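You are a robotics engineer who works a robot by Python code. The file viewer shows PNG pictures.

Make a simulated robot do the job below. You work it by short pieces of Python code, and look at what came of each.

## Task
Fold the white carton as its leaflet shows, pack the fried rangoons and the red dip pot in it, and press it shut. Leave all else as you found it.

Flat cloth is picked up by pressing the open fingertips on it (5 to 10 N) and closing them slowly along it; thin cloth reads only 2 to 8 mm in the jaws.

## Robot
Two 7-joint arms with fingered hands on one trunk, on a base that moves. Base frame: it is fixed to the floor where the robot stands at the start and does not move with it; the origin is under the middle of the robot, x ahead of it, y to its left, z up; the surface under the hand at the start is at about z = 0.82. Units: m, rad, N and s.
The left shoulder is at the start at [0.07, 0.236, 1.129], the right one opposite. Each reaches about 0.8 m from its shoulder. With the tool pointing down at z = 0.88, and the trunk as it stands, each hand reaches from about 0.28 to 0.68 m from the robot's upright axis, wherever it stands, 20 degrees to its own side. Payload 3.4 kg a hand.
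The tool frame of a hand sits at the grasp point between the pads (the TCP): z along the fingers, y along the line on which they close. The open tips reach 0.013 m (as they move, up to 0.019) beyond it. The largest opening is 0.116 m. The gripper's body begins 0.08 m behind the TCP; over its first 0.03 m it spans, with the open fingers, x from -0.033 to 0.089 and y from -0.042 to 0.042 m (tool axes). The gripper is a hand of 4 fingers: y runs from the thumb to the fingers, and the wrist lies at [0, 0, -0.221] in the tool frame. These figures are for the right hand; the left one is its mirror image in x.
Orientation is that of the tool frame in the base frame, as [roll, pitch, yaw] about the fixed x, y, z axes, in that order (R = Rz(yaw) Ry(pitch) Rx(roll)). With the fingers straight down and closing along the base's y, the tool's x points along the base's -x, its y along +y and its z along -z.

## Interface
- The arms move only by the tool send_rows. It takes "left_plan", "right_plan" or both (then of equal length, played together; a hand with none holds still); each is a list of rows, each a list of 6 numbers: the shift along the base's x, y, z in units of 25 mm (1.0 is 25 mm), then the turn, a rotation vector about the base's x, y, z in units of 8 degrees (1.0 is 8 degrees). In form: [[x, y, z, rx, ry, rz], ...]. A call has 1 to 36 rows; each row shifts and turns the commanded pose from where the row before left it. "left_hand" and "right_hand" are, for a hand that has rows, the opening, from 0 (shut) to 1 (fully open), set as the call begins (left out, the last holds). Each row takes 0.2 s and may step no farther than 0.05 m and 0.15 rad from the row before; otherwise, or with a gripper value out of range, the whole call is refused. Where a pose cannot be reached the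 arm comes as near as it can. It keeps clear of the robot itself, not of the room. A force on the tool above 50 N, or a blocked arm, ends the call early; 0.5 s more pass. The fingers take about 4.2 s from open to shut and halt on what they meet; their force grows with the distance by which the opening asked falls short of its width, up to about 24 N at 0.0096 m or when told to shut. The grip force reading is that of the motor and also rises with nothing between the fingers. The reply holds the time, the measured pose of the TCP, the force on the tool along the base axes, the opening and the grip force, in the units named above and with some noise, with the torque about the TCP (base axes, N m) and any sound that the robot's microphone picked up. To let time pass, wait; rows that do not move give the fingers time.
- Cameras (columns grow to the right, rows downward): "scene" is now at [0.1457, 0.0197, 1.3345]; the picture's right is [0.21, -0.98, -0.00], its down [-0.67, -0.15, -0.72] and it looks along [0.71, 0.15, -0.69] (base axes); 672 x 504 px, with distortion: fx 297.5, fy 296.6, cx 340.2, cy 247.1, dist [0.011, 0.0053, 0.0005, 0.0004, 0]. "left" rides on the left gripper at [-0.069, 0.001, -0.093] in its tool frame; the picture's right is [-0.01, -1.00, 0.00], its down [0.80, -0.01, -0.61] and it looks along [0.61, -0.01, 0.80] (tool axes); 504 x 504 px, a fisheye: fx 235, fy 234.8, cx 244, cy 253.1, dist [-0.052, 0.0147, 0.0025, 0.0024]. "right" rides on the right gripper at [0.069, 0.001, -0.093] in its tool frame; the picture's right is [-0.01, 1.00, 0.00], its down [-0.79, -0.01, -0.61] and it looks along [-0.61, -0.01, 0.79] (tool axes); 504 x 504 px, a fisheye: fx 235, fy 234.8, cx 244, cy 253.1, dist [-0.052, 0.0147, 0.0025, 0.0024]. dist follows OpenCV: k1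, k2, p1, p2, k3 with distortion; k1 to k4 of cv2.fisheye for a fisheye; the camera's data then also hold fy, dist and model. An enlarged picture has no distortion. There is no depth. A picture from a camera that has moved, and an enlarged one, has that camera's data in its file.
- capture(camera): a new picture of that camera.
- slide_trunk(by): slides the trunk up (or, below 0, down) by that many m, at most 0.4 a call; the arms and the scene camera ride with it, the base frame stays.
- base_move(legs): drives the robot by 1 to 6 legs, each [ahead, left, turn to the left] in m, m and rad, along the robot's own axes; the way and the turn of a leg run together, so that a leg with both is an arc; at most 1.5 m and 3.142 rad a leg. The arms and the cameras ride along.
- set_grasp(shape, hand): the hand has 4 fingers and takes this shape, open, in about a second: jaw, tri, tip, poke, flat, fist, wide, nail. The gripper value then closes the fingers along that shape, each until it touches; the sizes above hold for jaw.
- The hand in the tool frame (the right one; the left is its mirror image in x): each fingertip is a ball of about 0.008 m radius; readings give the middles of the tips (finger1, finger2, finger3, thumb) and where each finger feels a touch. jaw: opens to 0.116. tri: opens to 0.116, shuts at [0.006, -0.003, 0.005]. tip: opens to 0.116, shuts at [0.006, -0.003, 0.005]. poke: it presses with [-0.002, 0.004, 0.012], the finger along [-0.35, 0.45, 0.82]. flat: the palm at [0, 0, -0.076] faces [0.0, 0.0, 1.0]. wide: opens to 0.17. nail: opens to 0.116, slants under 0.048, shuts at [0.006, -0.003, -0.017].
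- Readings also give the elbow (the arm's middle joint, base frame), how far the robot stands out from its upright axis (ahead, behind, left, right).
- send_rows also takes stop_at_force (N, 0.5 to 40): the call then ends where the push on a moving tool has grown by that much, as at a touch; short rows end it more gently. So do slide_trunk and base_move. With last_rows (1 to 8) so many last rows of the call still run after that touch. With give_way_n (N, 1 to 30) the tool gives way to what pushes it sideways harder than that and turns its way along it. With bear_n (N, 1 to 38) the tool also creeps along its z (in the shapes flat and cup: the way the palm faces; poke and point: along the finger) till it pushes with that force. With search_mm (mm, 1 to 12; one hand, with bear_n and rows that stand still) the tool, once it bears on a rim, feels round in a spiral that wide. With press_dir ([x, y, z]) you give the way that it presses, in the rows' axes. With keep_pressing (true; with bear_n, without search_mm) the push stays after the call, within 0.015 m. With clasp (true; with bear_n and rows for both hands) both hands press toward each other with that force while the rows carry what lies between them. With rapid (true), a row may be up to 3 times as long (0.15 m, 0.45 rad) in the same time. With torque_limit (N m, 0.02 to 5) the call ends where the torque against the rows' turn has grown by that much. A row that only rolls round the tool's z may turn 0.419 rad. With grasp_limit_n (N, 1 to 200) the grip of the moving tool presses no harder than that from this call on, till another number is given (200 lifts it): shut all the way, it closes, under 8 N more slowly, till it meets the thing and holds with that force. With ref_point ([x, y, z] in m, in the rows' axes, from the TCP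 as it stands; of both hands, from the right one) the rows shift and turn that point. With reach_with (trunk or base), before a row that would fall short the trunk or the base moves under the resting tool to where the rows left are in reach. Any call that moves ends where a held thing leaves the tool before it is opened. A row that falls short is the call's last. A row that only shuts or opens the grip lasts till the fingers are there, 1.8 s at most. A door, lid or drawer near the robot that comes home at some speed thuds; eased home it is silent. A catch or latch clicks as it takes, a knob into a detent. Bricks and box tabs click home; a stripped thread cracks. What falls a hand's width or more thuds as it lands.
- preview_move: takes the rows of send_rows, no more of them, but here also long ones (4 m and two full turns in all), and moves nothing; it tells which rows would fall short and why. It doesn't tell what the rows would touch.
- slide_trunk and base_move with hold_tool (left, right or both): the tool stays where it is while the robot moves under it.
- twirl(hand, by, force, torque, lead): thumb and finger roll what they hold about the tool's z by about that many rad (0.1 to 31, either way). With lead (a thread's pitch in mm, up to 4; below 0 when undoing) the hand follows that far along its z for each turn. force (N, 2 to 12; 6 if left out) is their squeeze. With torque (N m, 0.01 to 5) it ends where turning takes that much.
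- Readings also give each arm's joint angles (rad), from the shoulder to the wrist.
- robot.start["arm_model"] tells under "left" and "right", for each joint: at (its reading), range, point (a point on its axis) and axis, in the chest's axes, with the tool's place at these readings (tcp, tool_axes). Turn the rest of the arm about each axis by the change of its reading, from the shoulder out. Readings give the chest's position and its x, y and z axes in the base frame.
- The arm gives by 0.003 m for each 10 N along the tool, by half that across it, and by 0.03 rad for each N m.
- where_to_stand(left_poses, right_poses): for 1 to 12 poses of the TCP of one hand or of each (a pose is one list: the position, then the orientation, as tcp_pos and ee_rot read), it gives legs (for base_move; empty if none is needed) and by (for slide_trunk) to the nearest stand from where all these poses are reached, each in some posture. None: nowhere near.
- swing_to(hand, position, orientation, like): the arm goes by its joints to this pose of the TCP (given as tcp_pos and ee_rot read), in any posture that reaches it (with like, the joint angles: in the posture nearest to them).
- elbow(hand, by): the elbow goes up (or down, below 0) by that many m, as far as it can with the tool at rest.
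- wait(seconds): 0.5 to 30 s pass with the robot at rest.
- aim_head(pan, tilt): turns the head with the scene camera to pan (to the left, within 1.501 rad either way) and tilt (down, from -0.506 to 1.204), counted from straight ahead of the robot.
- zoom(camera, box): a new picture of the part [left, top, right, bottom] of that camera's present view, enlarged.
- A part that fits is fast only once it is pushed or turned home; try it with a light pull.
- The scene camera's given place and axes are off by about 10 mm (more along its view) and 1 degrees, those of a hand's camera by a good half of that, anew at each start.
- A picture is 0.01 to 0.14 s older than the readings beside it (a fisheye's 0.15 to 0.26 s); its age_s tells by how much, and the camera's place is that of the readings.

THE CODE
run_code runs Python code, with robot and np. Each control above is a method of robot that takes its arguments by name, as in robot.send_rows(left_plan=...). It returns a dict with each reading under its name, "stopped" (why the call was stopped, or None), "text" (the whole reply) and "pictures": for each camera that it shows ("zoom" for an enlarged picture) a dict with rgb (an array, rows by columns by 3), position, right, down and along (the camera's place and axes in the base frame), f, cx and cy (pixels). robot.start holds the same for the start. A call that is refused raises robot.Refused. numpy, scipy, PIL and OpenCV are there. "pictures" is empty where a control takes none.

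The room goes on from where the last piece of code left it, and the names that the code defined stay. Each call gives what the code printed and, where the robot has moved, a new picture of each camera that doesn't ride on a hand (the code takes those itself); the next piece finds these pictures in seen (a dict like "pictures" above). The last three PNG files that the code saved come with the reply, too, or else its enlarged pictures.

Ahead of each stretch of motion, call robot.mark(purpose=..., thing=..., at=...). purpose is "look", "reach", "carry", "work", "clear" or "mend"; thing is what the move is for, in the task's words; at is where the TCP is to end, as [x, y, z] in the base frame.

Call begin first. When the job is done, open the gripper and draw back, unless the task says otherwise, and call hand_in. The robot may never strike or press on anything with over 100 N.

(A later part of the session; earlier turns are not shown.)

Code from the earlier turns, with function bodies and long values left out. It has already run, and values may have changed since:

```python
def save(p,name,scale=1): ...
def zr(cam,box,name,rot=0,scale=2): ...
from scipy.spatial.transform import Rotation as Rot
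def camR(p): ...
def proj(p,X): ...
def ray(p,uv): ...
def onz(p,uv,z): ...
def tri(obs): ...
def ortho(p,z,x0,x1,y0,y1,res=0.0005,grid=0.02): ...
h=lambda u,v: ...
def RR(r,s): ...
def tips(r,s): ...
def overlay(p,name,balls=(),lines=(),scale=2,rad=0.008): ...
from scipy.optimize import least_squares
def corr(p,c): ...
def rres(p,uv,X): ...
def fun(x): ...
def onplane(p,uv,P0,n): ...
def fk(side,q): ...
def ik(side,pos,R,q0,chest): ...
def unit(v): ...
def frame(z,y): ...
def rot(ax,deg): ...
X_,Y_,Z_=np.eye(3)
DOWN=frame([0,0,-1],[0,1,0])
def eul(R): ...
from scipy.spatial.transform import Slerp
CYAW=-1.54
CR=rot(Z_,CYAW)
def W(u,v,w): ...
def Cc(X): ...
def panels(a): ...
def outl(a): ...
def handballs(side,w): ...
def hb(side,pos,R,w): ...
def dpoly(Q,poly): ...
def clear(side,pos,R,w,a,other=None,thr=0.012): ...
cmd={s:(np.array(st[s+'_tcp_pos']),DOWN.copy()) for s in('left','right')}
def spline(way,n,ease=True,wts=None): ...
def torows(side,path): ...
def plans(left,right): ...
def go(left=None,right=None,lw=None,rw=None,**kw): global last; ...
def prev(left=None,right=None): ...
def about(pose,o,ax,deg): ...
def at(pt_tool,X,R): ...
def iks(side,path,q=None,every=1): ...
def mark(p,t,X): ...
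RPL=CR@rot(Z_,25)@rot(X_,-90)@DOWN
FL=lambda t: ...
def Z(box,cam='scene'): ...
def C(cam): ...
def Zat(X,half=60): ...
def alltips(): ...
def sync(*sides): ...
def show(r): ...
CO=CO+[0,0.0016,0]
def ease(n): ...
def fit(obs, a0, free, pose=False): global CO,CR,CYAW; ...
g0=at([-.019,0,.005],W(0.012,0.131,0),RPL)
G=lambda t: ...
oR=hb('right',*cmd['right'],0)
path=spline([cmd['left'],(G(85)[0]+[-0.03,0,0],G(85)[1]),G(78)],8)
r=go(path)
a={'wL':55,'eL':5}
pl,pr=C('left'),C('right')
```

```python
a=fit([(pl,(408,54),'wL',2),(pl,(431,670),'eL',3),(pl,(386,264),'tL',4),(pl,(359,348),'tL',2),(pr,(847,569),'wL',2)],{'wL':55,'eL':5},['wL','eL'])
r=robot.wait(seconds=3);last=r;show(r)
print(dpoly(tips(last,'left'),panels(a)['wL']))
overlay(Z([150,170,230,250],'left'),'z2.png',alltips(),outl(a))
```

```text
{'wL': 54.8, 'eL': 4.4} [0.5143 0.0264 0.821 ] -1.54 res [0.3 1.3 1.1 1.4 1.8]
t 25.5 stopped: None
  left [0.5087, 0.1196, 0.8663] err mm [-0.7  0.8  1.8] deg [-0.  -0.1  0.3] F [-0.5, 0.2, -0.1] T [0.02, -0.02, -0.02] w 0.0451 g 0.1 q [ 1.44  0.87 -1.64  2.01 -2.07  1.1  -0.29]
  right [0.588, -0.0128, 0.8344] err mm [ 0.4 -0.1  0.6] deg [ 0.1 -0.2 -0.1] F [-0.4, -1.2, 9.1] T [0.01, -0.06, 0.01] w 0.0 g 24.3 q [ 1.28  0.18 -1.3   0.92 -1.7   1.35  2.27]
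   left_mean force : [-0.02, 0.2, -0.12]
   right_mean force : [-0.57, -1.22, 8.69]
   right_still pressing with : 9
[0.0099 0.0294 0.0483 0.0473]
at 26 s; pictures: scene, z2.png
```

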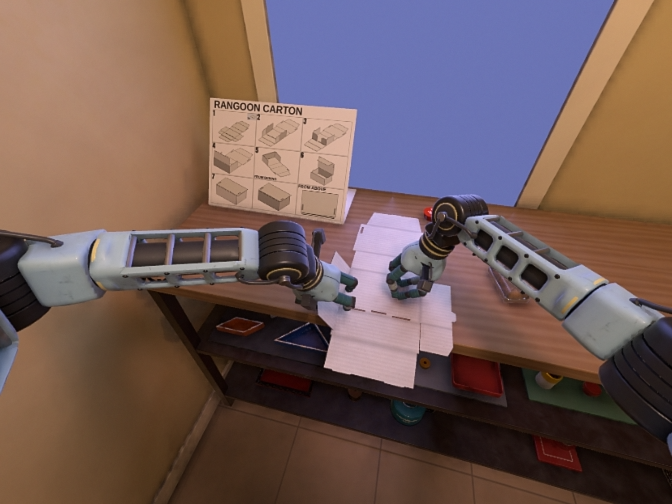

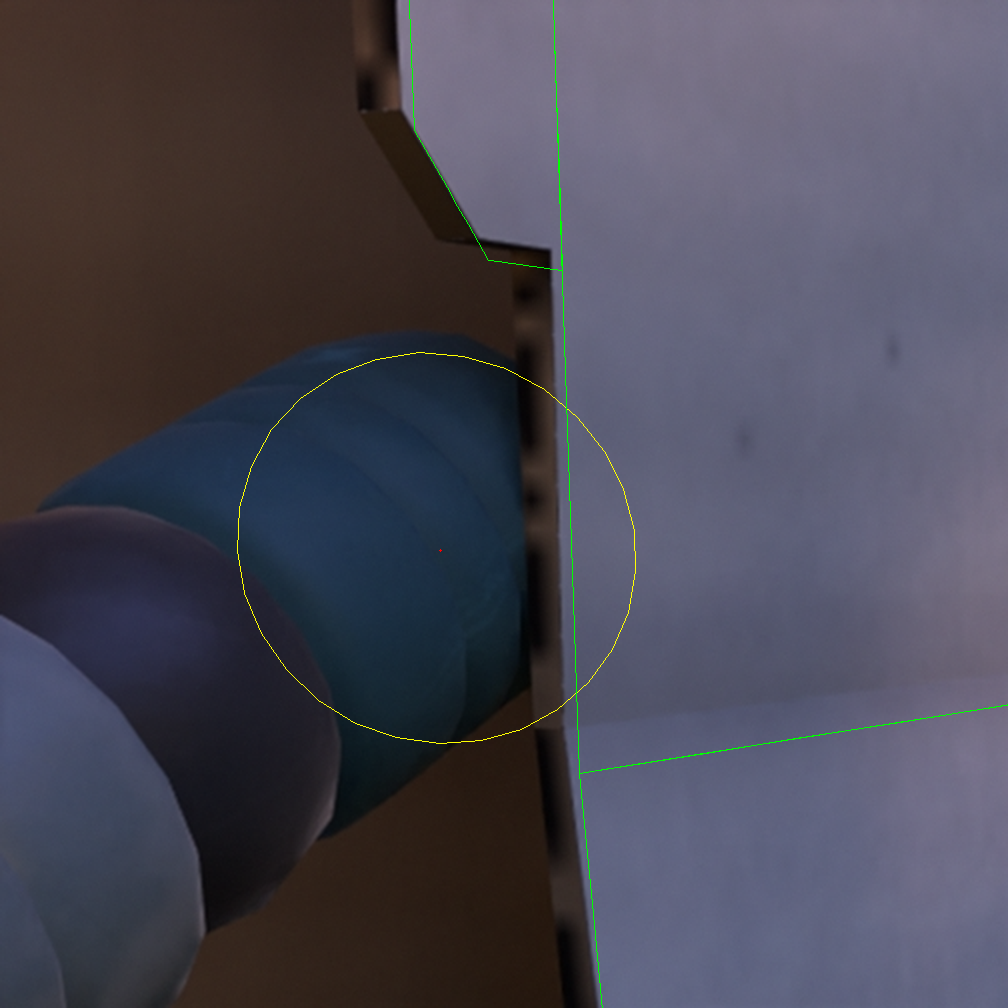

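```python
RB=CR@rot(X_,-18)@DOWN;wB=0.040
def wallpt(s,t,u,rho,off): 
    t=np.radians(t);return W(u,s*(.083+rho*np.cos(t)+off*np.sin(t)),rho*np.sin(t)-off*np.cos(t))
def PB(t,rho=0.045): return at([-.019,.008+wB/2,.005],wallpt(1,t,0.016,rho,0.009),RB)
for t in (70,90,120,145,160,172): print(t,clear('left',*PB(t),wB,{'wL':t},oR,thr=0.02))
sync('left')
way=[cmd['left'],(PB(70,0.05)[0],Slerp([0,1],Rot.from_matrix([cmd['left'][1],RB]))(0.55).as_matrix())]+[PB(t) for t in (90,105,120,133,145)]
path=spline(way,16)
iks('left',path,every=5)
mark('work','white carton (crease the left side wall)',path[-1][0])
r=go(path,lw=wB,stop_at_force=6)
def torque(r,side,X,o,ax): return float(np.cross(X-o,r[side+'_mean force'])@ax)
for i in range(2):
    r=robot.wait(seconds=1.5);last=r;print(r['left_mean force'],r.get('left_touch'),torque(r,'left',wallpt(1,145,0.016,0.045,0),W(0,.083,0),CR@X_))
a={'wL':145,'eL':0}
pl,pr=C('left'),C('right')
overlay(pl,'z2.png',alltips(),outl(a));overlay(pr,'z3.png',alltips(),outl(a))
```

```text
70 {'wL': 0, 'tL': 6, 'eL': 0, 'hand': 54}
90 {'wL': 0, 'tL': 9, 'eL': 0, 'hand': 43}
120 {'wL': 0, 'tL': 11, 'eL': 0, 'hand': 26}
145 {'wL': 0, 'tL': 11, 'eL': 0, 'hand': 17}
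160 {'base': 15, 'wL': 0, 'tL': 11, 'eL': 0, 'f': 15, 'table': 17, 'hand': 15}
172 {'base': 6, 'wL': 0, 'tL': 11, 'eL': 0, 'f': 6, 'table': 8, 'hand': 13}
0 0.0 [ 1.44  0.86 -1.63  1.98 -2.01  1.1  -0.34] elbow [0.27 0.43 1.1 ]
5 0.0 [ 1.47  0.78 -1.58  1.78 -1.69  1.18 -0.56] elbow [0.28 0.41 1.11]
10 0.0002 [ 1.45  0.63 -1.53  1.54 -1.46  1.3  -0.73] elbow [0.3  0.38 1.1 ]
15 0.0001 [ 1.44  0.54 -1.55  1.49 -1.48  1.27 -0.68] elbow [0.32 0.35 1.1 ]
t 30.3 stopped: stopped in row 16 (left hand): the force on the tool changed by as much as was asked; the commanded pose now lies on the row's line, as far along as the tool got
  left [0.5122, 0.0553, 0.8691] err mm [0. 0. 0.] deg [0. 0. 0.] F [-0.9, 2.3, 2.1] T [0.11, 0.02, 0.04] w 0.0403 g 0.1 q [ 1.44  0.56 -1.53  1.52 -1.5   1.28 -0.66]
  right [0.588, -0.0128, 0.8344] err mm [ 0.4 -0.1  0.6] deg [ 0.1 -0.2 -0.1] F [-0.3, -2.2, 7.8] T [-0.02, -0.02, -0.01] w 0.0 g 23.7 q [ 1.28  0.18 -1.3   0.92 -1.7   1.35  2.27]
   left_touch : [[-0.0191, 0.0287, 0.0134], [0.0209, 0.0292, 0.013], None, None]
   right_still pressing with : 9
   stopped in row 16 (left hand) : the force on the tool changed by as much as was asked; the commanded pose now lies on the row's line, as far along as the tool got
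[-0.46, 2.28, 2.3] [[-0.0192, 0.0292, 0.013], [0.0198, 0.0277, 0.0124], None, None] -0.14329083731835032
[-0.28, 1.62, 2.9] [[-0.0194, 0.0288, 0.0135], [0.0215, 0.0269, 0.0118], None, None] -0.14850373501770625
at 33 s; pictures: scene, z2.png, z3.png
```

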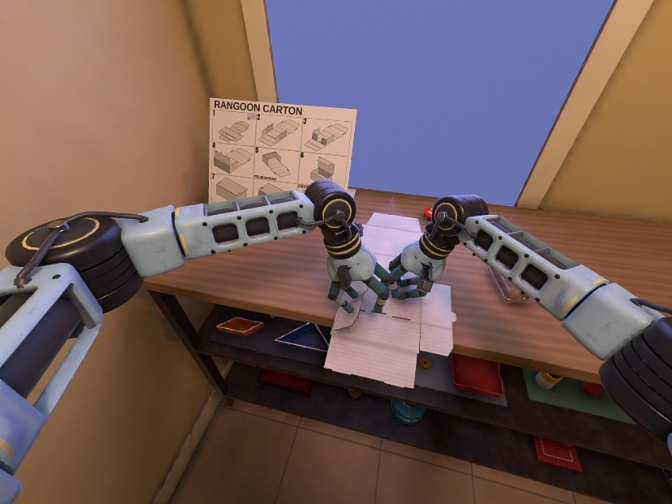

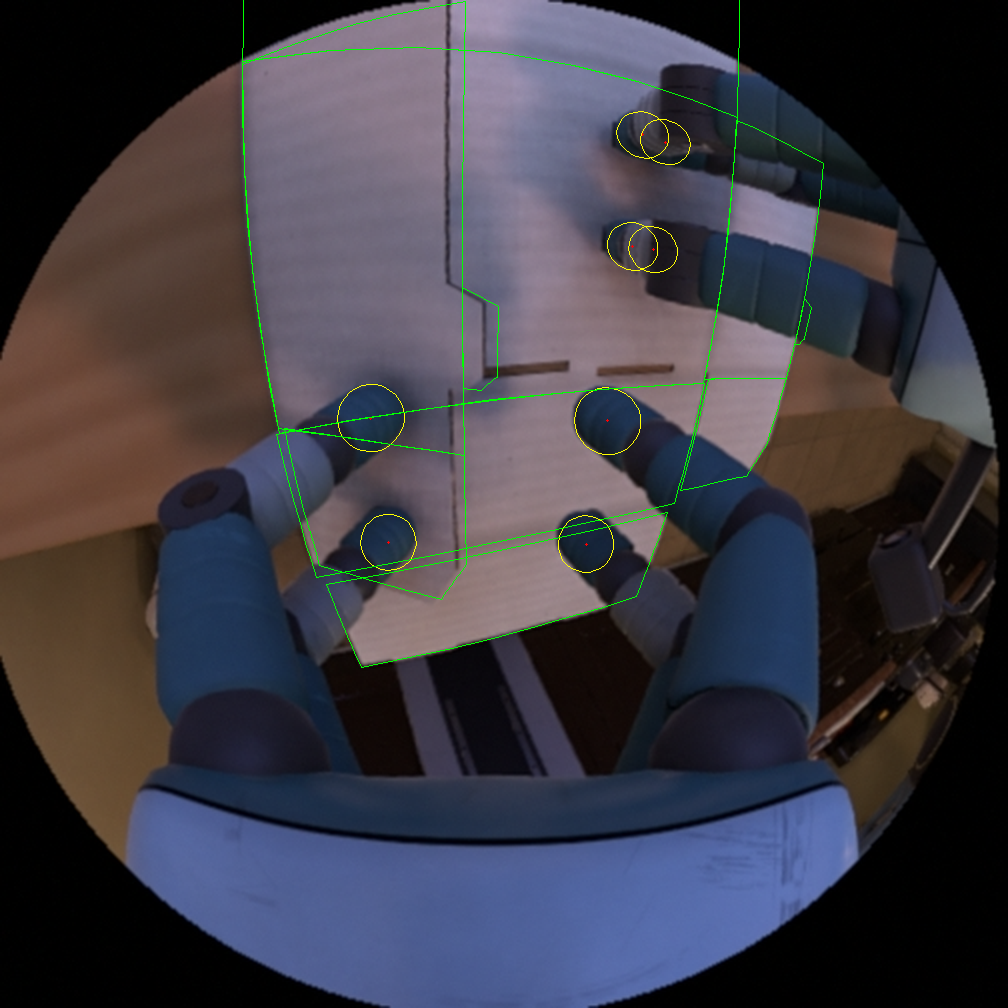

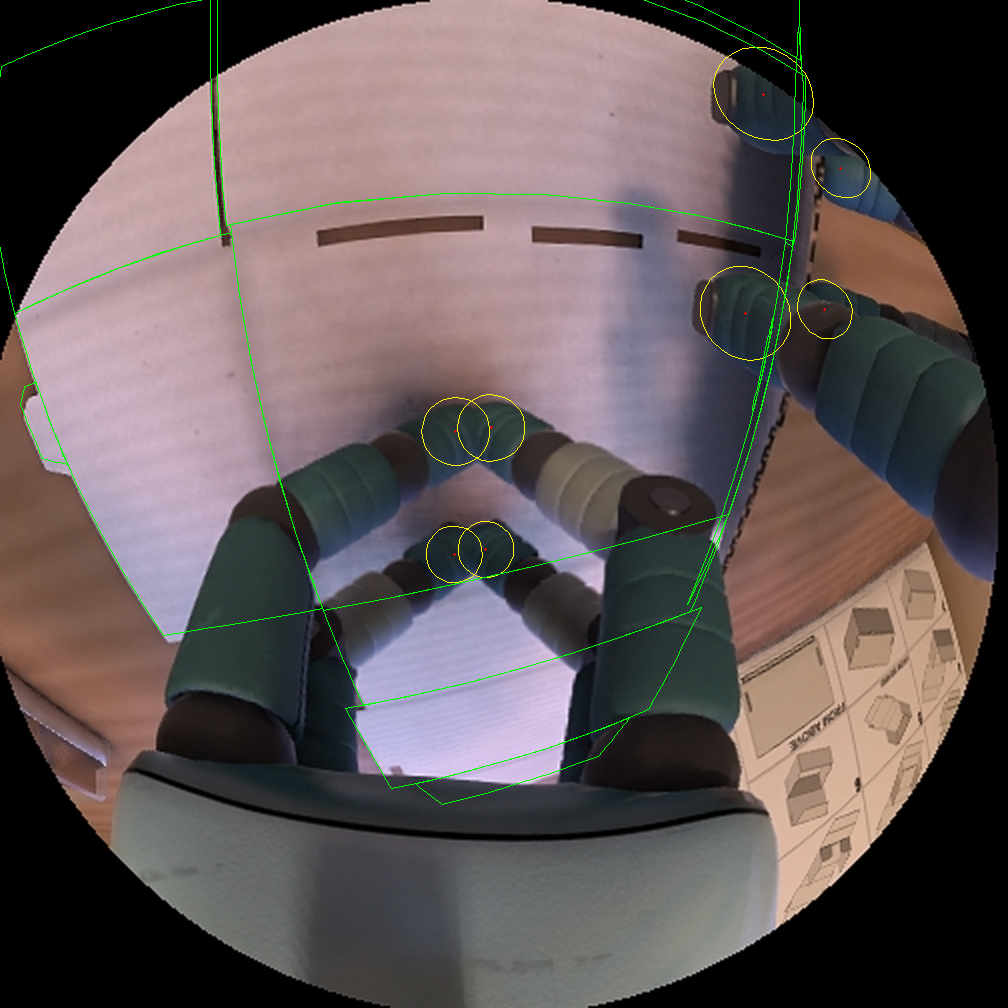

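```python
a=fit([(pl,(446,283),'tL',4),(pl,(484,303),'tL',3),(pl,(457,566),'eL',2)],{'wL':140,'eL':0},['wL','eL'])
sync('left')
path=spline([cmd['left']]+[PB(t) for t in (125,105,85)]+[PB(70,.048),PB(56,.052)],12)
mark('work','white carton (left side wall)',path[-1][0])
r=go(path+[path[-1]]*3)
a={'wL':70,'eL':0}
pl,pr=C('left'),C('right')
overlay(pl,'z2.png',alltips(),outl(a));overlay(pr,'z3.png',alltips(),outl(a))
```

```text
{'wL': 139.4, 'eL': 5.0} [0.5143 0.0264 0.821 ] -1.54 res [2.2 2.2 2.2]
t 36.5 stopped: None
  left [0.513, 0.1203, 0.872] err mm [-0.8 -0.6 -0.5] deg [-0.1  0.  -0.4] F [-0.3, 0.0, 0.0] T [0.02, 0.01, 0.0] w 0.0401 g 0.1 q [ 1.42  0.73 -1.51  1.58 -1.46  1.31 -0.79]
  right [0.588, -0.0128, 0.8344] err mm [ 0.4 -0.1  0.6] deg [ 0.1 -0.2 -0.1] F [-1.3, -1.4, 8.7] T [0.01, -0.04, -0.03] w 0.0 g 23.5 q [ 1.28  0.18 -1.3   0.92 -1.7   1.35  2.27]
   left_mean force : [0.05, 0.34, 0.26]
   right_mean force : [-0.75, -1.59, 8.73]
   right_still pressing with : 9
at 37 s; pictures: scene, z2.png, z3.png
```

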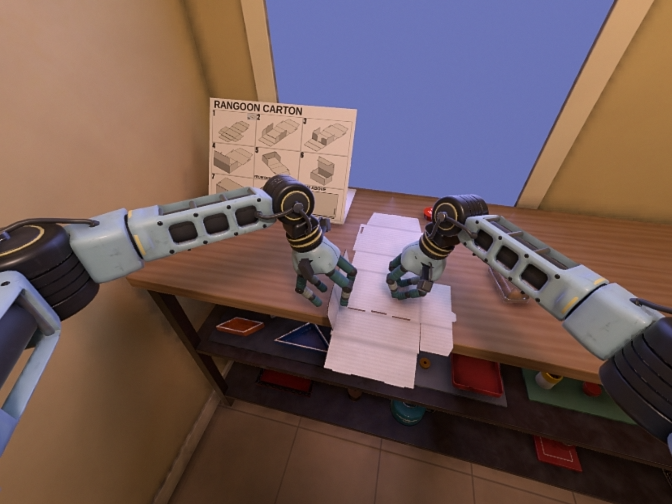

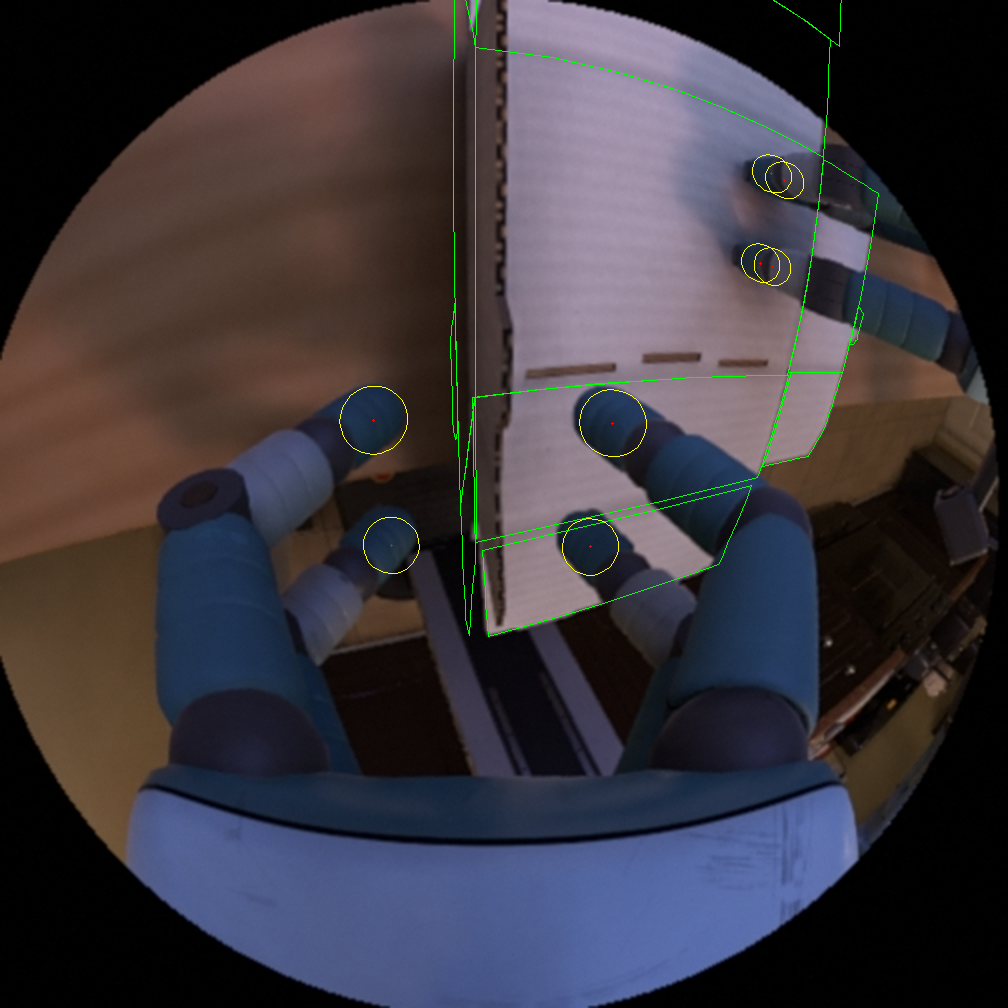

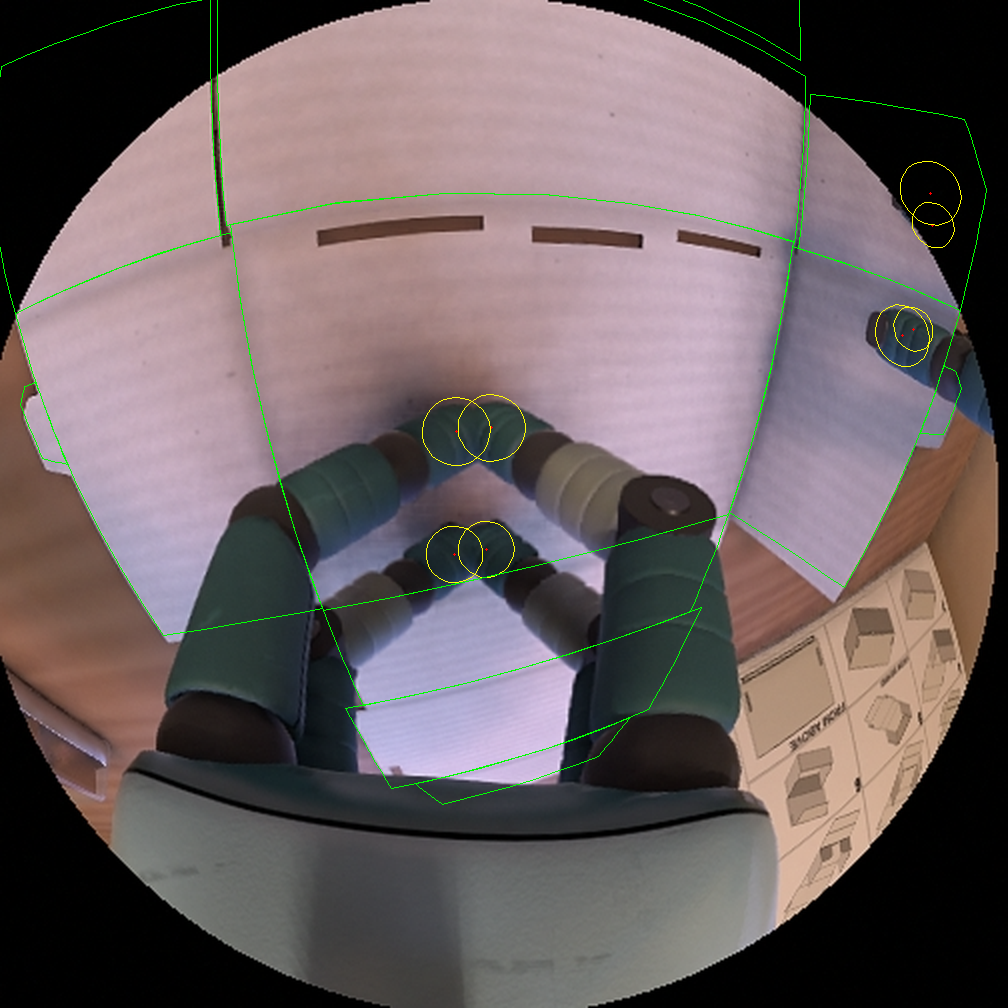

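```python
a=fit([(pl,(501,622),'eL',3),(pl,(508,320),'tL',3),(pr,(835,601),'wL',2)],{'wL':79,'eL':0},['wL','eL'])
def earpt(s,t,ph,rad,rho,off):
    t,ph=np.radians([t,ph]);up=np.array([0,s*np.cos(t),np.sin(t)]);n=np.array([0,-s*np.sin(t),np.cos(t)])
    e=-np.cos(ph)*X_+np.sin(ph)*n;o=-np.sin(ph)*X_-np.cos(ph)*n
    return W(*(np.array([.002,s*.083,0])+rho*up+rad*e+off*o))
def RE(th,psi): return CR@rot(X_,th)@rot(Z_,90-psi)@rot(X_,-90)@DOWN
wE=0.028
def PE(ph,off=0.0087): 
    return at([-.019,.008+wE/2,.005],earpt(1,np.interp(ph,[0,40],[80,85]),ph,0.046,np.interp(ph,[0,60,90,148],[.045,.049,.049,.039]),off),RE(np.interp(ph,[0,148],[80,93]),np.interp(ph,[0,120],[72,55])))
for ph in (0,30,60,90,120,135,148): print(ph,clear('left',*PE(ph),wE,{'wL':85,'eL':ph},oR,thr=0.02))
sync('left')
way=[cmd['left'],PE(0,0.016)]+[PE(p) for p in range(13,149,15)]
path=spline(way,30);iks('left',path,every=6)
```

```text
{'wL': 78.2, 'eL': 3.0} [0.5143 0.0264 0.821 ] -1.54 res [3.6 2.9 1.6]
0 {'eL': 4, 'hand': 88}
30 {'eL': 1, 'hand': 64}
60 {'eL': 0, 'hand': 39}
90 {'eL': 0, 'hand': 19}
120 {'base': 20, 'wL': 19, 'eL': 0, 'f': 16, 'table': 18, 'hand': 14}
135 {'base': 12, 'wL': 12, 'tL': 16, 'eL': 0, 'f': 12, 'table': 14, 'hand': 13}
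148 {'base': 9, 'wL': 7, 'tL': 6, 'eL': -3, 'f': 9, 'table': 11, 'hand': 10}
0 0.0 [ 1.42  0.74 -1.52  1.61 -1.49  1.29 -0.76] elbow [0.29 0.4  1.1 ]
6 0.0 [ 1.43  0.86 -1.58  1.95 -1.73  1.21 -0.48] elbow [0.27 0.43 1.1 ]
12 0.0 [ 1.45  0.82 -1.63  2.12 -2.02  1.26 -0.2 ] elbow [0.27 0.42 1.1 ]
18 0.0 [ 1.46  0.6  -1.67  2.05 -2.2   1.35 -0.04] elbow [0.31 0.37 1.1 ]
24 0.0001 [ 1.46  0.49 -1.73  1.92 -2.35  1.35 -0.04] elbow [0.32 0.34 1.1 ]
29 0.0 [ 1.46  0.48 -1.75  1.84 -2.35  1.33 -0.1 ] elbow [0.32 0.34 1.1 ]
at 37 s; pictures: none, as the robot has not moved
```

```python
def PE(ph,off=0.0087): 
    return at([-.019,.008+wE/2,.005],earpt(1,np.interp(ph,[0,40],[80,85]),ph,0.046,np.interp(ph,[0,60,90,148],[.045,.051,.051,.044]),off),RE(np.interp(ph,[0,148],[80,93]),np.interp(ph,[0,120],[72,55])))
way=[cmd['left'],PE(0,0.016)]+[PE(p) for p in range(12,148,15)]
path=spline(way,30)
mark('work','white carton (left ear)',path[-1][0])
r=go(path,lw=wE,stop_at_force=6)
a={'wL':82,'eL':145}
pl,pr=C('left'),C('right')
overlay(pl,'z2.png',alltips(),outl(a));overlay(pr,'z3.png',alltips(),outl(a))
```

```text
t 43.1 stopped: stopped in row 22 (left hand): the force on the tool changed by as much as was asked; the commanded pose now lies on the row's line, as far along as the tool got
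  left [0.4781, 0.0511, 0.8719] err mm [0. 0. 0.] deg [0. 0. 0.] F [0.3, 2.1, 0.8] T [0.02, 0.06, -0.04] w 0.0282 g 0.0 q [ 1.47  0.57 -1.68  2.04 -2.23  1.38 -0.03]
  right [0.587, -0.0138, 0.8337] err mm [-0.6 -1.1 -0.1] deg [ 0.1  0.2 -0.2] F [0.6, -2.5, 9.1] T [0.01, 0.09, 0.02] w 0.0 g 24.1 q [ 1.28  0.18 -1.3   0.92 -1.69  1.36  2.27]
   left_touch : [None, [0.0196, 0.0185, 0.0096], None, None]
   right_still pressing with : 9
   stopped in row 22 (left hand) : the force on the tool changed by as much as was asked; the commanded pose now lies on the row's line, as far along as the tool got
at 44 s; pictures: scene, z2.png, z3.png
```

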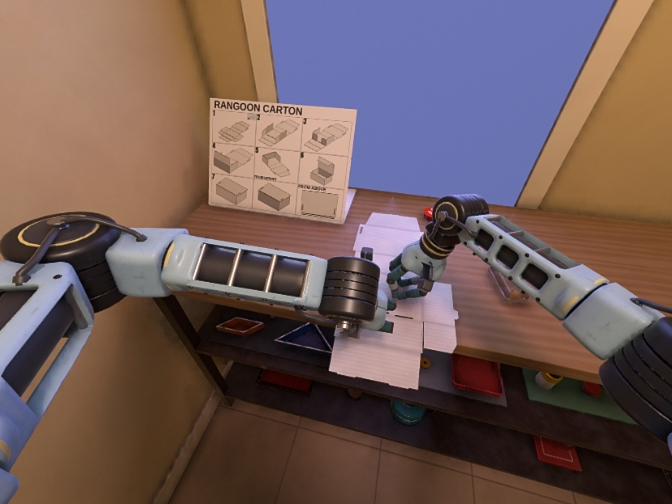

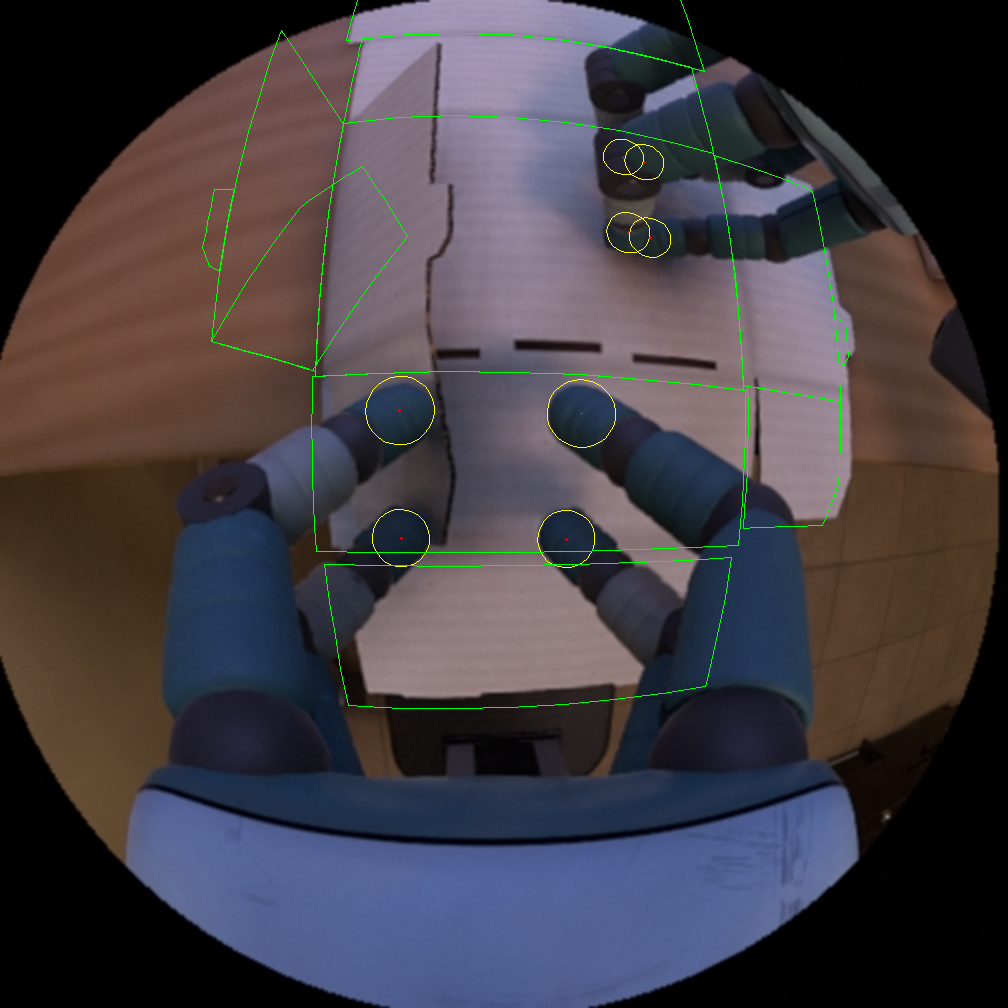

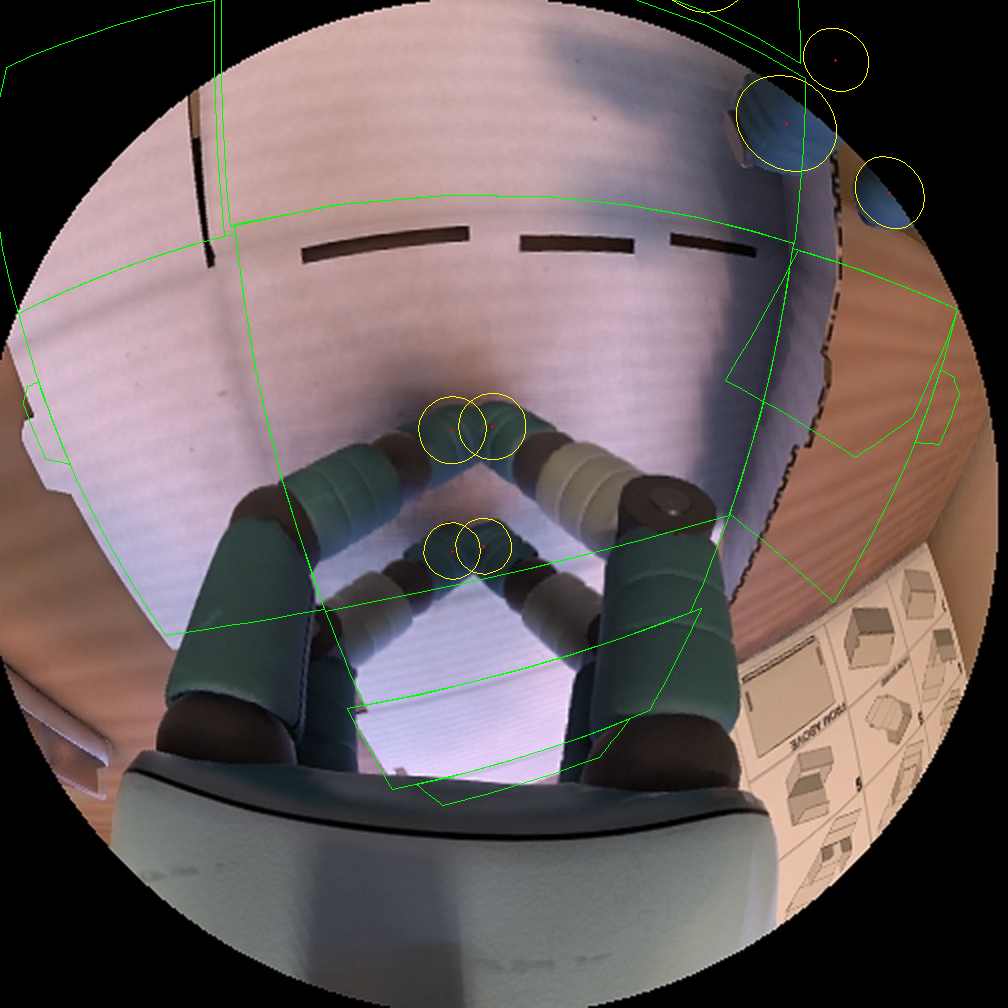

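```python
sync('left')
ob=[-.019,.008+wE/2,.005]
way=[cmd['left'],at(ob,earpt(1,100,0,0.036,0.053,0.009),RE(84,72)),at(ob,earpt(1,78,0,0.044,0.043,0.013),RE(81,82)),at(ob,earpt(1,78,0,0.048,0.022,0.015),RE(80,88))]
path=spline(way,12)
mark('mend','white carton (left ear)',path[-1][0])
r=go(path)
a={'wL':78,'eL':5}
pl,pr=C('left'),C('right');ZS=Zat(W(0.03,0.0,0.0),100)
overlay(ZS,'z1.png',alltips(),outl(a));overlay(pl,'z2.png',alltips(),outl(a));overlay(pr,'z3.png',alltips(),outl(a))
```

```text
t 46.8 stopped: None
  left [0.4522, 0.1076, 0.848] err mm [ 0.9 -1.9  0.5] deg [-0.1 -0.9  0.1] F [-1.1, 0.1, -0.4] T [-0.01, -0.04, 0.0] w 0.0283 g 0.1 q [ 1.4   0.77 -1.57  1.88 -1.69  1.32 -0.48]
  right [0.5874, -0.0137, 0.8336] err mm [-0.2 -1.  -0.2] deg [ 0.  -0.3 -0.2] F [-1.0, -2.9, 7.6] T [-0.03, -0.08, -0.04] w 0.0 g 23.8 q [ 1.28  0.18 -1.3   0.92 -1.7   1.35  2.28]
   right_still pressing with : 9
at 47 s; pictures: scene, z1.png, z2.png, z3.png
```

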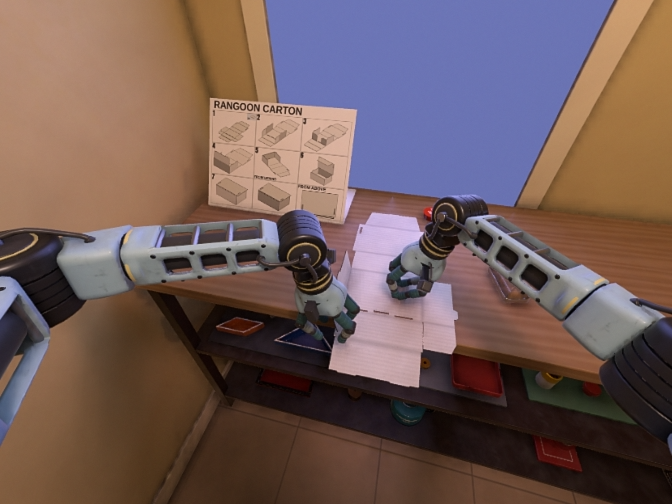

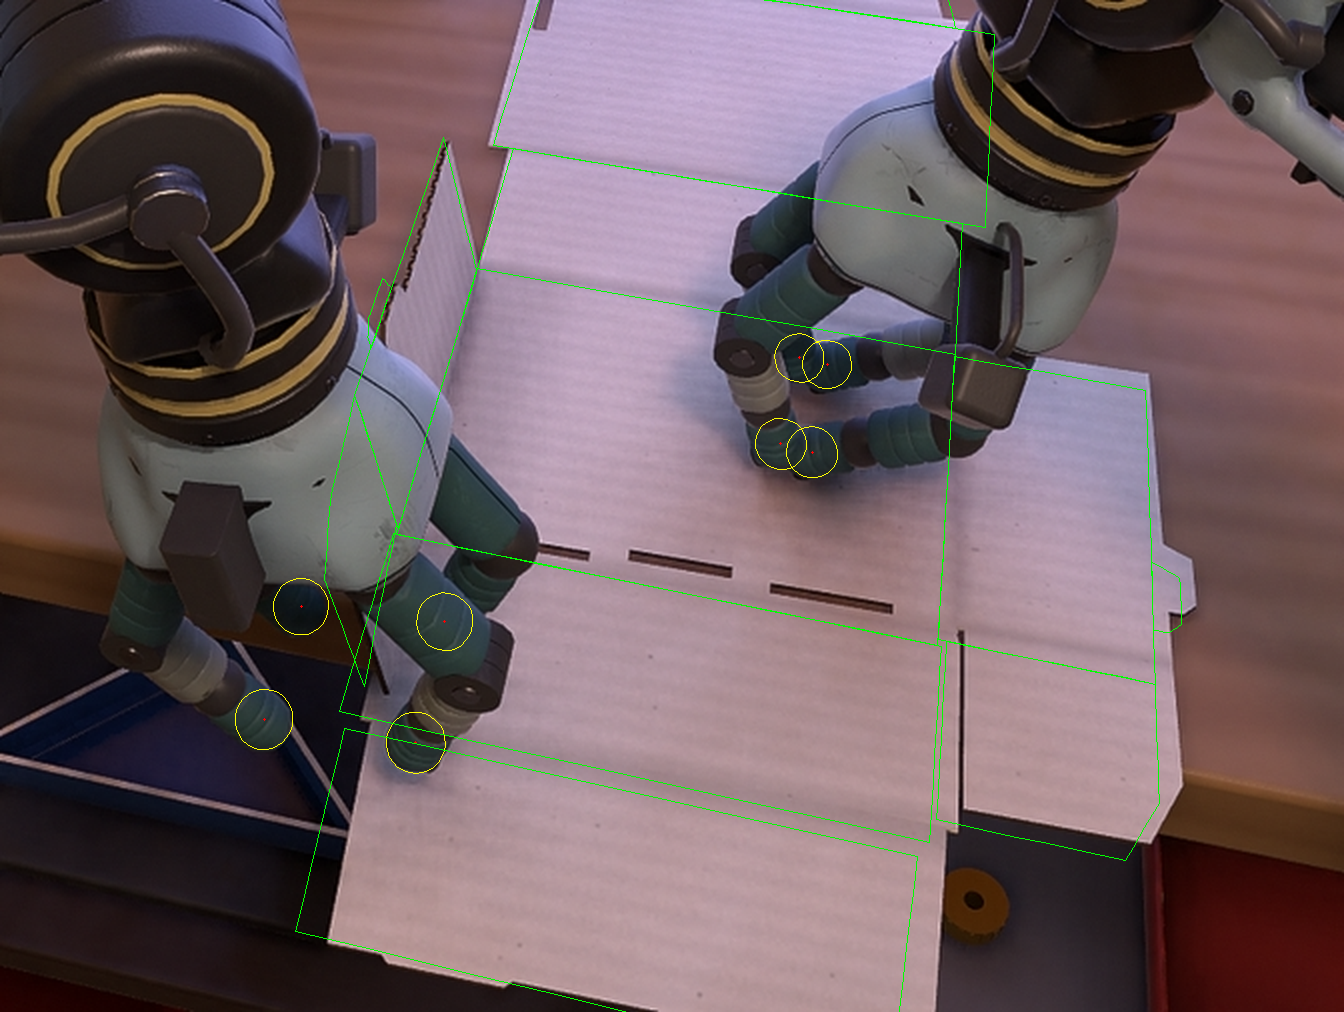

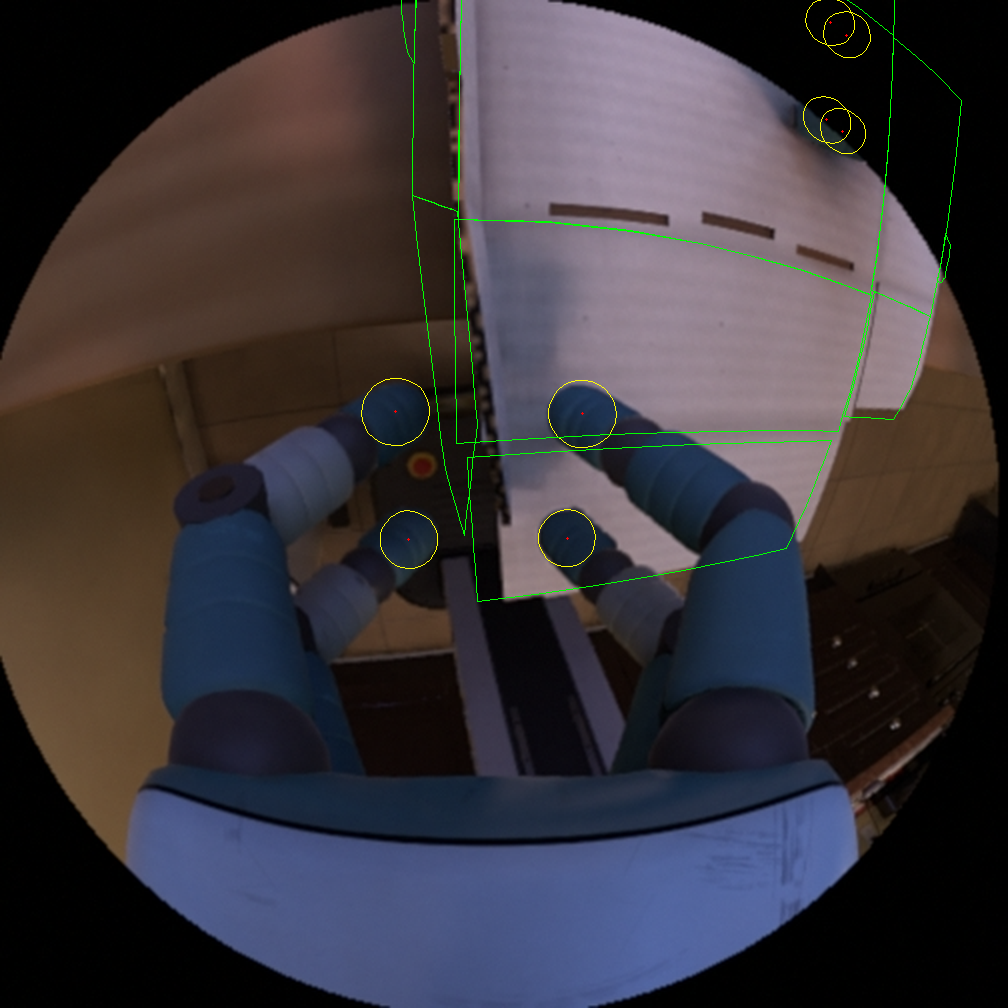

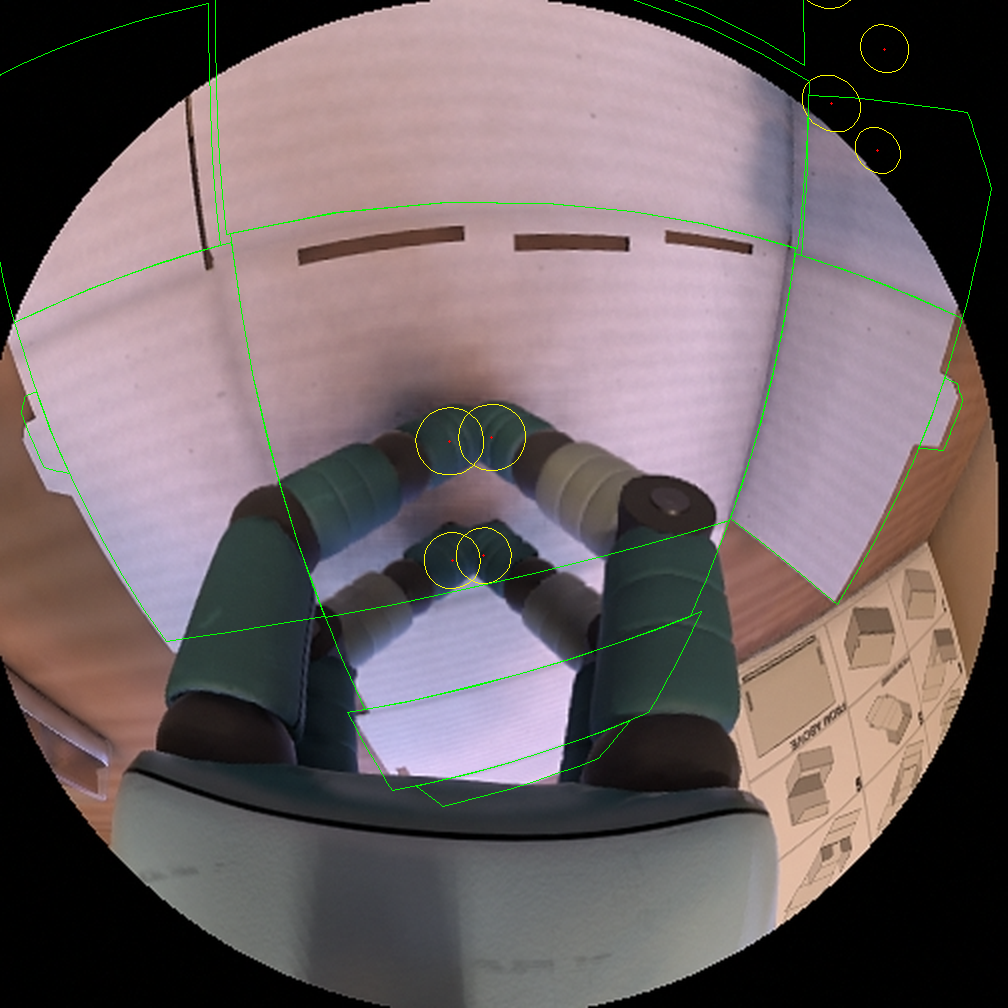

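```python
a=fit([(ZS,(328,941),'r',2),(ZS,(1148,375),'wR',2),(ZS,(1151,842),'eR',3),(ZS,(964,809),'eR',4),(ZS,(489,146),'l',1),(ZS,(447,142),'wL',2),(pl,(506,525),'eL',3),(pl,(457,180),'wL',1),(ZS,(387,693),'eL',4)],{'wL':79,'eL':4},['wL','eL'],pose=True)
oR=hb('right',*cmd['right'],0)
def PE(ph,s=1,off=0.0087,th=82):
    yaw=np.interp(ph,[0,40,148],[0,15,88])
    R=CR@rot(X_,-s*9)@rot(Z_,s*yaw)@DOWN
    return at([-.019,s*(.008+wE/2),.005],earpt(s,th,ph,np.interp(ph,[0,90,148],[.05,.042,.042]),np.interp(ph,[0,90,148],[.02,.022,.018]),off),R)
for ph in (0,30,60,90,105,120,135,148): print(ph,clear('left',*PE(ph),wE,{'wL':82,'eL':ph},oR,thr=0.02))
sync('left')
way=[cmd['left']]+[PE(p) for p in range(12,148,15)]
path=spline(way,30);iks('left',path,every=6);prev(path)
```

```text
{'wL': 78.5, 'eL': 5.3} [0.5169 0.0213 0.821 ] 0.32 res [0.8 0.3 0.3 0.8 0.7 1.1 1.3 2.3 0.9]
0 {'eL': 0, 'f': 12, 'r': 14, 'table': 18, 'hand': 76}
30 {'eL': 0, 'f': 14, 'r': 15, 'table': 19, 'hand': 48}
60 {'eL': 0, 'f': 17, 'table': 19, 'hand': 21}
90 {'base': 19, 'eL': 0, 'f': 19, 'hand': -1}
105 {'base': 18, 'wL': 20, 'eL': 0, 'f': 18, 'table': 20, 'hand': -16}
120 {'base': 16, 'wL': 17, 'eL': 0, 'table': 18, 'hand': -19}
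135 {'base': 15, 'wL': 15, 'eL': 0, 'table': 17, 'hand': -3}
148 {'base': 13, 'wL': 13, 'tL': 15, 'eL': 0, 'table': 15, 'hand': 8}
0 0.0 [ 1.4   0.73 -1.57  1.84 -1.66  1.33 -0.46] elbow [0.29 0.4  1.09]
6 0.0002 [ 1.41  0.57 -1.56  1.71 -1.64  1.37 -0.19] elbow [0.31 0.36 1.09]
12 0.0002 [ 1.42  0.45 -1.54  1.53 -1.63  1.39  0.11] elbow [0.32 0.33 1.09]
18 0.0002 [ 1.42  0.36 -1.53  1.33 -1.61  1.4   0.39] elbow [0.33 0.31 1.09]
24 0.0001 [ 1.42  0.3  -1.52  1.15 -1.6   1.4   0.61] elbow [0.34 0.29 1.09]
29 0.0 [ 1.42  0.29 -1.51  1.07 -1.59  1.4   0.73] elbow [0.34 0.29 1.09]
every row is in reach
left fingertips at the last pose, as now bent (base frame): [[0.549, 0.078, 0.843], [0.547, 0.04, 0.849], [0.591, 0.038, 0.849], [0.593, 0.076, 0.844]]
at 47 s; pictures: scene
```

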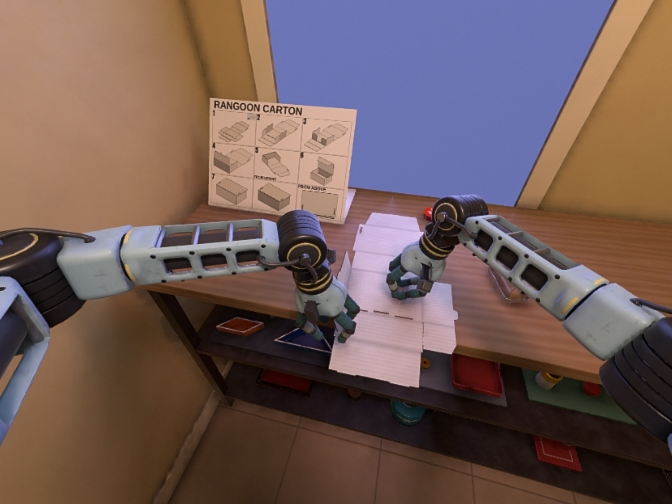

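```python
def PE2(ph,yaw,tilt,pitch,w,s=1,off=0.0087,th=82):
    R=CR@rot(X_,-s*tilt)@rot(Y_,-pitch)@rot(Z_,s*yaw)@DOWN
    return at([-.019,s*(.008+w/2),.005],earpt(s,th,ph,np.interp(ph,[0,90,148],[.05,.040,.041]),np.interp(ph,[0,90,148],[.02,.022,.018]),off),R)
for ph in (60,90,105,120,135,148):
    res=[]
    for yaw in range(20,121,10):
        for tilt in (10,15,20,25):
            for pitch in (0,10):
                c=clear('left',*PE2(ph,yaw,tilt,pitch,0.018),0.018,{'wL':82,'eL':ph},oR,thr=0.05)
                if c['eL']>=0: res.append((min(v for k,v in c.items() if k!='eL'),yaw,tilt,pitch,c['hand']))
    print(ph,sorted(res)[::-1][:8])
```

```text
60 [(17, 80, 20, 10, 30), (17, 80, 20, 0, 21), (17, 80, 15, 10, 27), (17, 80, 10, 10, 22), (17, 70, 25, 10, 37), (17, 70, 25, 0, 28), (17, 70, 20, 10, 33), (17, 70, 20, 0, 23)]
90 [(18, 60, 25, 10, 23), (18, 60, 20, 10, 19), (18, 50, 25, 10, 26), (18, 50, 20, 10, 23), (18, 50, 15, 10, 19), (18, 40, 25, 10, 25), (18, 40, 20, 10, 22), (18, 40, 15, 10, 19)]
105 [(15, 50, 20, 10, 15), (13, 50, 25, 10, 20), (12, 60, 25, 10, 12), (12, 50, 15, 10, 12), (11, 40, 15, 10, 11), (10, 60, 20, 10, 10), (10, 40, 20, 10, 14), (9, 100, 15, 10, 9)]
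120 [(12, 100, 10, 0, 12), (10, 100, 10, 10, 10), (9, 100, 15, 10, 11), (8, 100, 15, 0, 13), (6, 90, 25, 10, 6), (6, 90, 25, 0, 6), (5, 110, 10, 10, 19), (5, 90, 20, 10, 5)]
135 [(11, 90, 15, 0, 11), (10, 100, 10, 10, 17), (10, 90, 20, 10, 10), (10, 90, 20, 0, 12), (9, 90, 15, 10, 9), (8, 100, 10, 0, 16), (8, 90, 10, 10, 8), (7, 90, 10, 0, 7)]
148 [(12, 90, 10, 10, 15), (12, 90, 10, 0, 12), (9, 90, 15, 10, 18), (8, 90, 15, 0, 15), (7, 80, 10, 10, 7), (4, 100, 10, 10, 20), (4, 90, 20, 10, 18), (4, 80, 15, 10, 9)]
at 47 s; pictures: none, as the robot has not moved
```

```python
for ph in (105,112,120,128,135,146):
    res=[]
    for yaw in range(30,111,10):
        for tilt in (10,15,20,25):
            for pitch in (20,30):
                c=clear('left',*PE2(ph,yaw,tilt,pitch,0.018),0.018,{'wL':82,'eL':ph},oR,thr=0.05)
                if c['eL']>=0: res.append((min(v for k,v in c.items() if k!='eL'),yaw,tilt,pitch,c['hand']))
    print(ph,sorted(res)[::-1][:8])
```

```text
105 [(17, 60, 25, 30, 19), (17, 60, 20, 30, 18), (17, 60, 15, 30, 18), (17, 50, 25, 20, 24), (17, 50, 20, 20, 21), (17, 50, 15, 20, 18), (16, 60, 25, 20, 16), (16, 40, 25, 20, 22)]
112 [(16, 50, 20, 20, 18), (15, 50, 25, 20, 19), (15, 50, 15, 20, 15), (14, 60, 25, 30, 14), (14, 60, 20, 30, 14), (14, 40, 25, 30, 23), (13, 60, 15, 30, 13), (13, 50, 15, 30, 20)]
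120 [(15, 50, 20, 30, 16), (12, 50, 15, 30, 15), (11, 50, 20, 20, 12), (11, 40, 25, 30, 20), (11, 40, 20, 30, 18), (10, 100, 15, 30, 10), (10, 100, 15, 20, 10), (10, 50, 25, 20, 14)]
128 [(11, 100, 15, 20, 13), (11, 100, 10, 30, 11), (11, 100, 10, 20, 11), (11, 50, 20, 30, 11), (10, 100, 15, 30, 12), (10, 50, 15, 30, 10), (9, 90, 25, 20, 9), (8, 90, 25, 30, 10)]
135 [(14, 100, 10, 30, 14), (13, 100, 10, 20, 15), (10, 90, 20, 30, 10), (10, 90, 20, 20, 10), (9, 100, 15, 30, 15), (9, 100, 15, 20, 17), (8, 90, 25, 30, 12), (8, 90, 25, 20, 11)]
146 [(13, 90, 15, 30, 14), (13, 90, 15, 20, 15), (13, 90, 10, 20, 13), (12, 90, 10, 30, 12), (9, 100, 10, 30, 20), (9, 90, 20, 30, 16), (9, 90, 20, 20, 16), (9, 80, 20, 30, 9)]
at 47 s; pictures: none, as the robot has not moved
```

```python
for ph in (128,135,146):
    res=[]
    for yaw in range(30,76,5):
        for tilt in (5,10,15,20):
            for pitch in (30,35,40,45):
                c=clear('left',*PE2(ph,yaw,tilt,pitch,0.018),0.018,{'wL':82,'eL':ph},oR,thr=0.05)
                if c['eL']>=0: res.append((min(v for k,v in c.items() if k!='eL'),yaw,tilt,pitch,c['hand']))
    print(ph,sorted(res)[::-1][:10])
```

```text
128 [(12, 50, 20, 35, 12), (11, 50, 20, 40, 13), (11, 50, 20, 30, 11), (10, 55, 15, 40, 10), (10, 50, 15, 30, 10), (10, 45, 20, 35, 16), (9, 50, 20, 45, 14), (9, 50, 15, 35, 12), (9, 45, 20, 30, 15), (9, 45, 15, 30, 14)]
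135 [(10, 50, 20, 40, 10), (8, 55, 20, 45, 8), (8, 55, 20, 40, 8), (8, 55, 15, 45, 8), (8, 50, 20, 45, 11), (8, 50, 20, 35, 9), (8, 50, 15, 35, 8), (8, 45, 20, 40, 13), (7, 55, 15, 40, 7), (7, 50, 15, 40, 10)]
146 [(6, 55, 20, 45, 7), (5, 60, 20, 45, 5), (5, 60, 20, 40, 5), (5, 55, 15, 45, 5), (4, 75, 15, 30, 4), (4, 60, 20, 35, 4), (4, 60, 15, 45, 4), (4, 55, 20, 40, 5), (4, 55, 15, 40, 4), (4, 50, 20, 45, 8)]
at 47 s; pictures: none, as the robot has not moved
```

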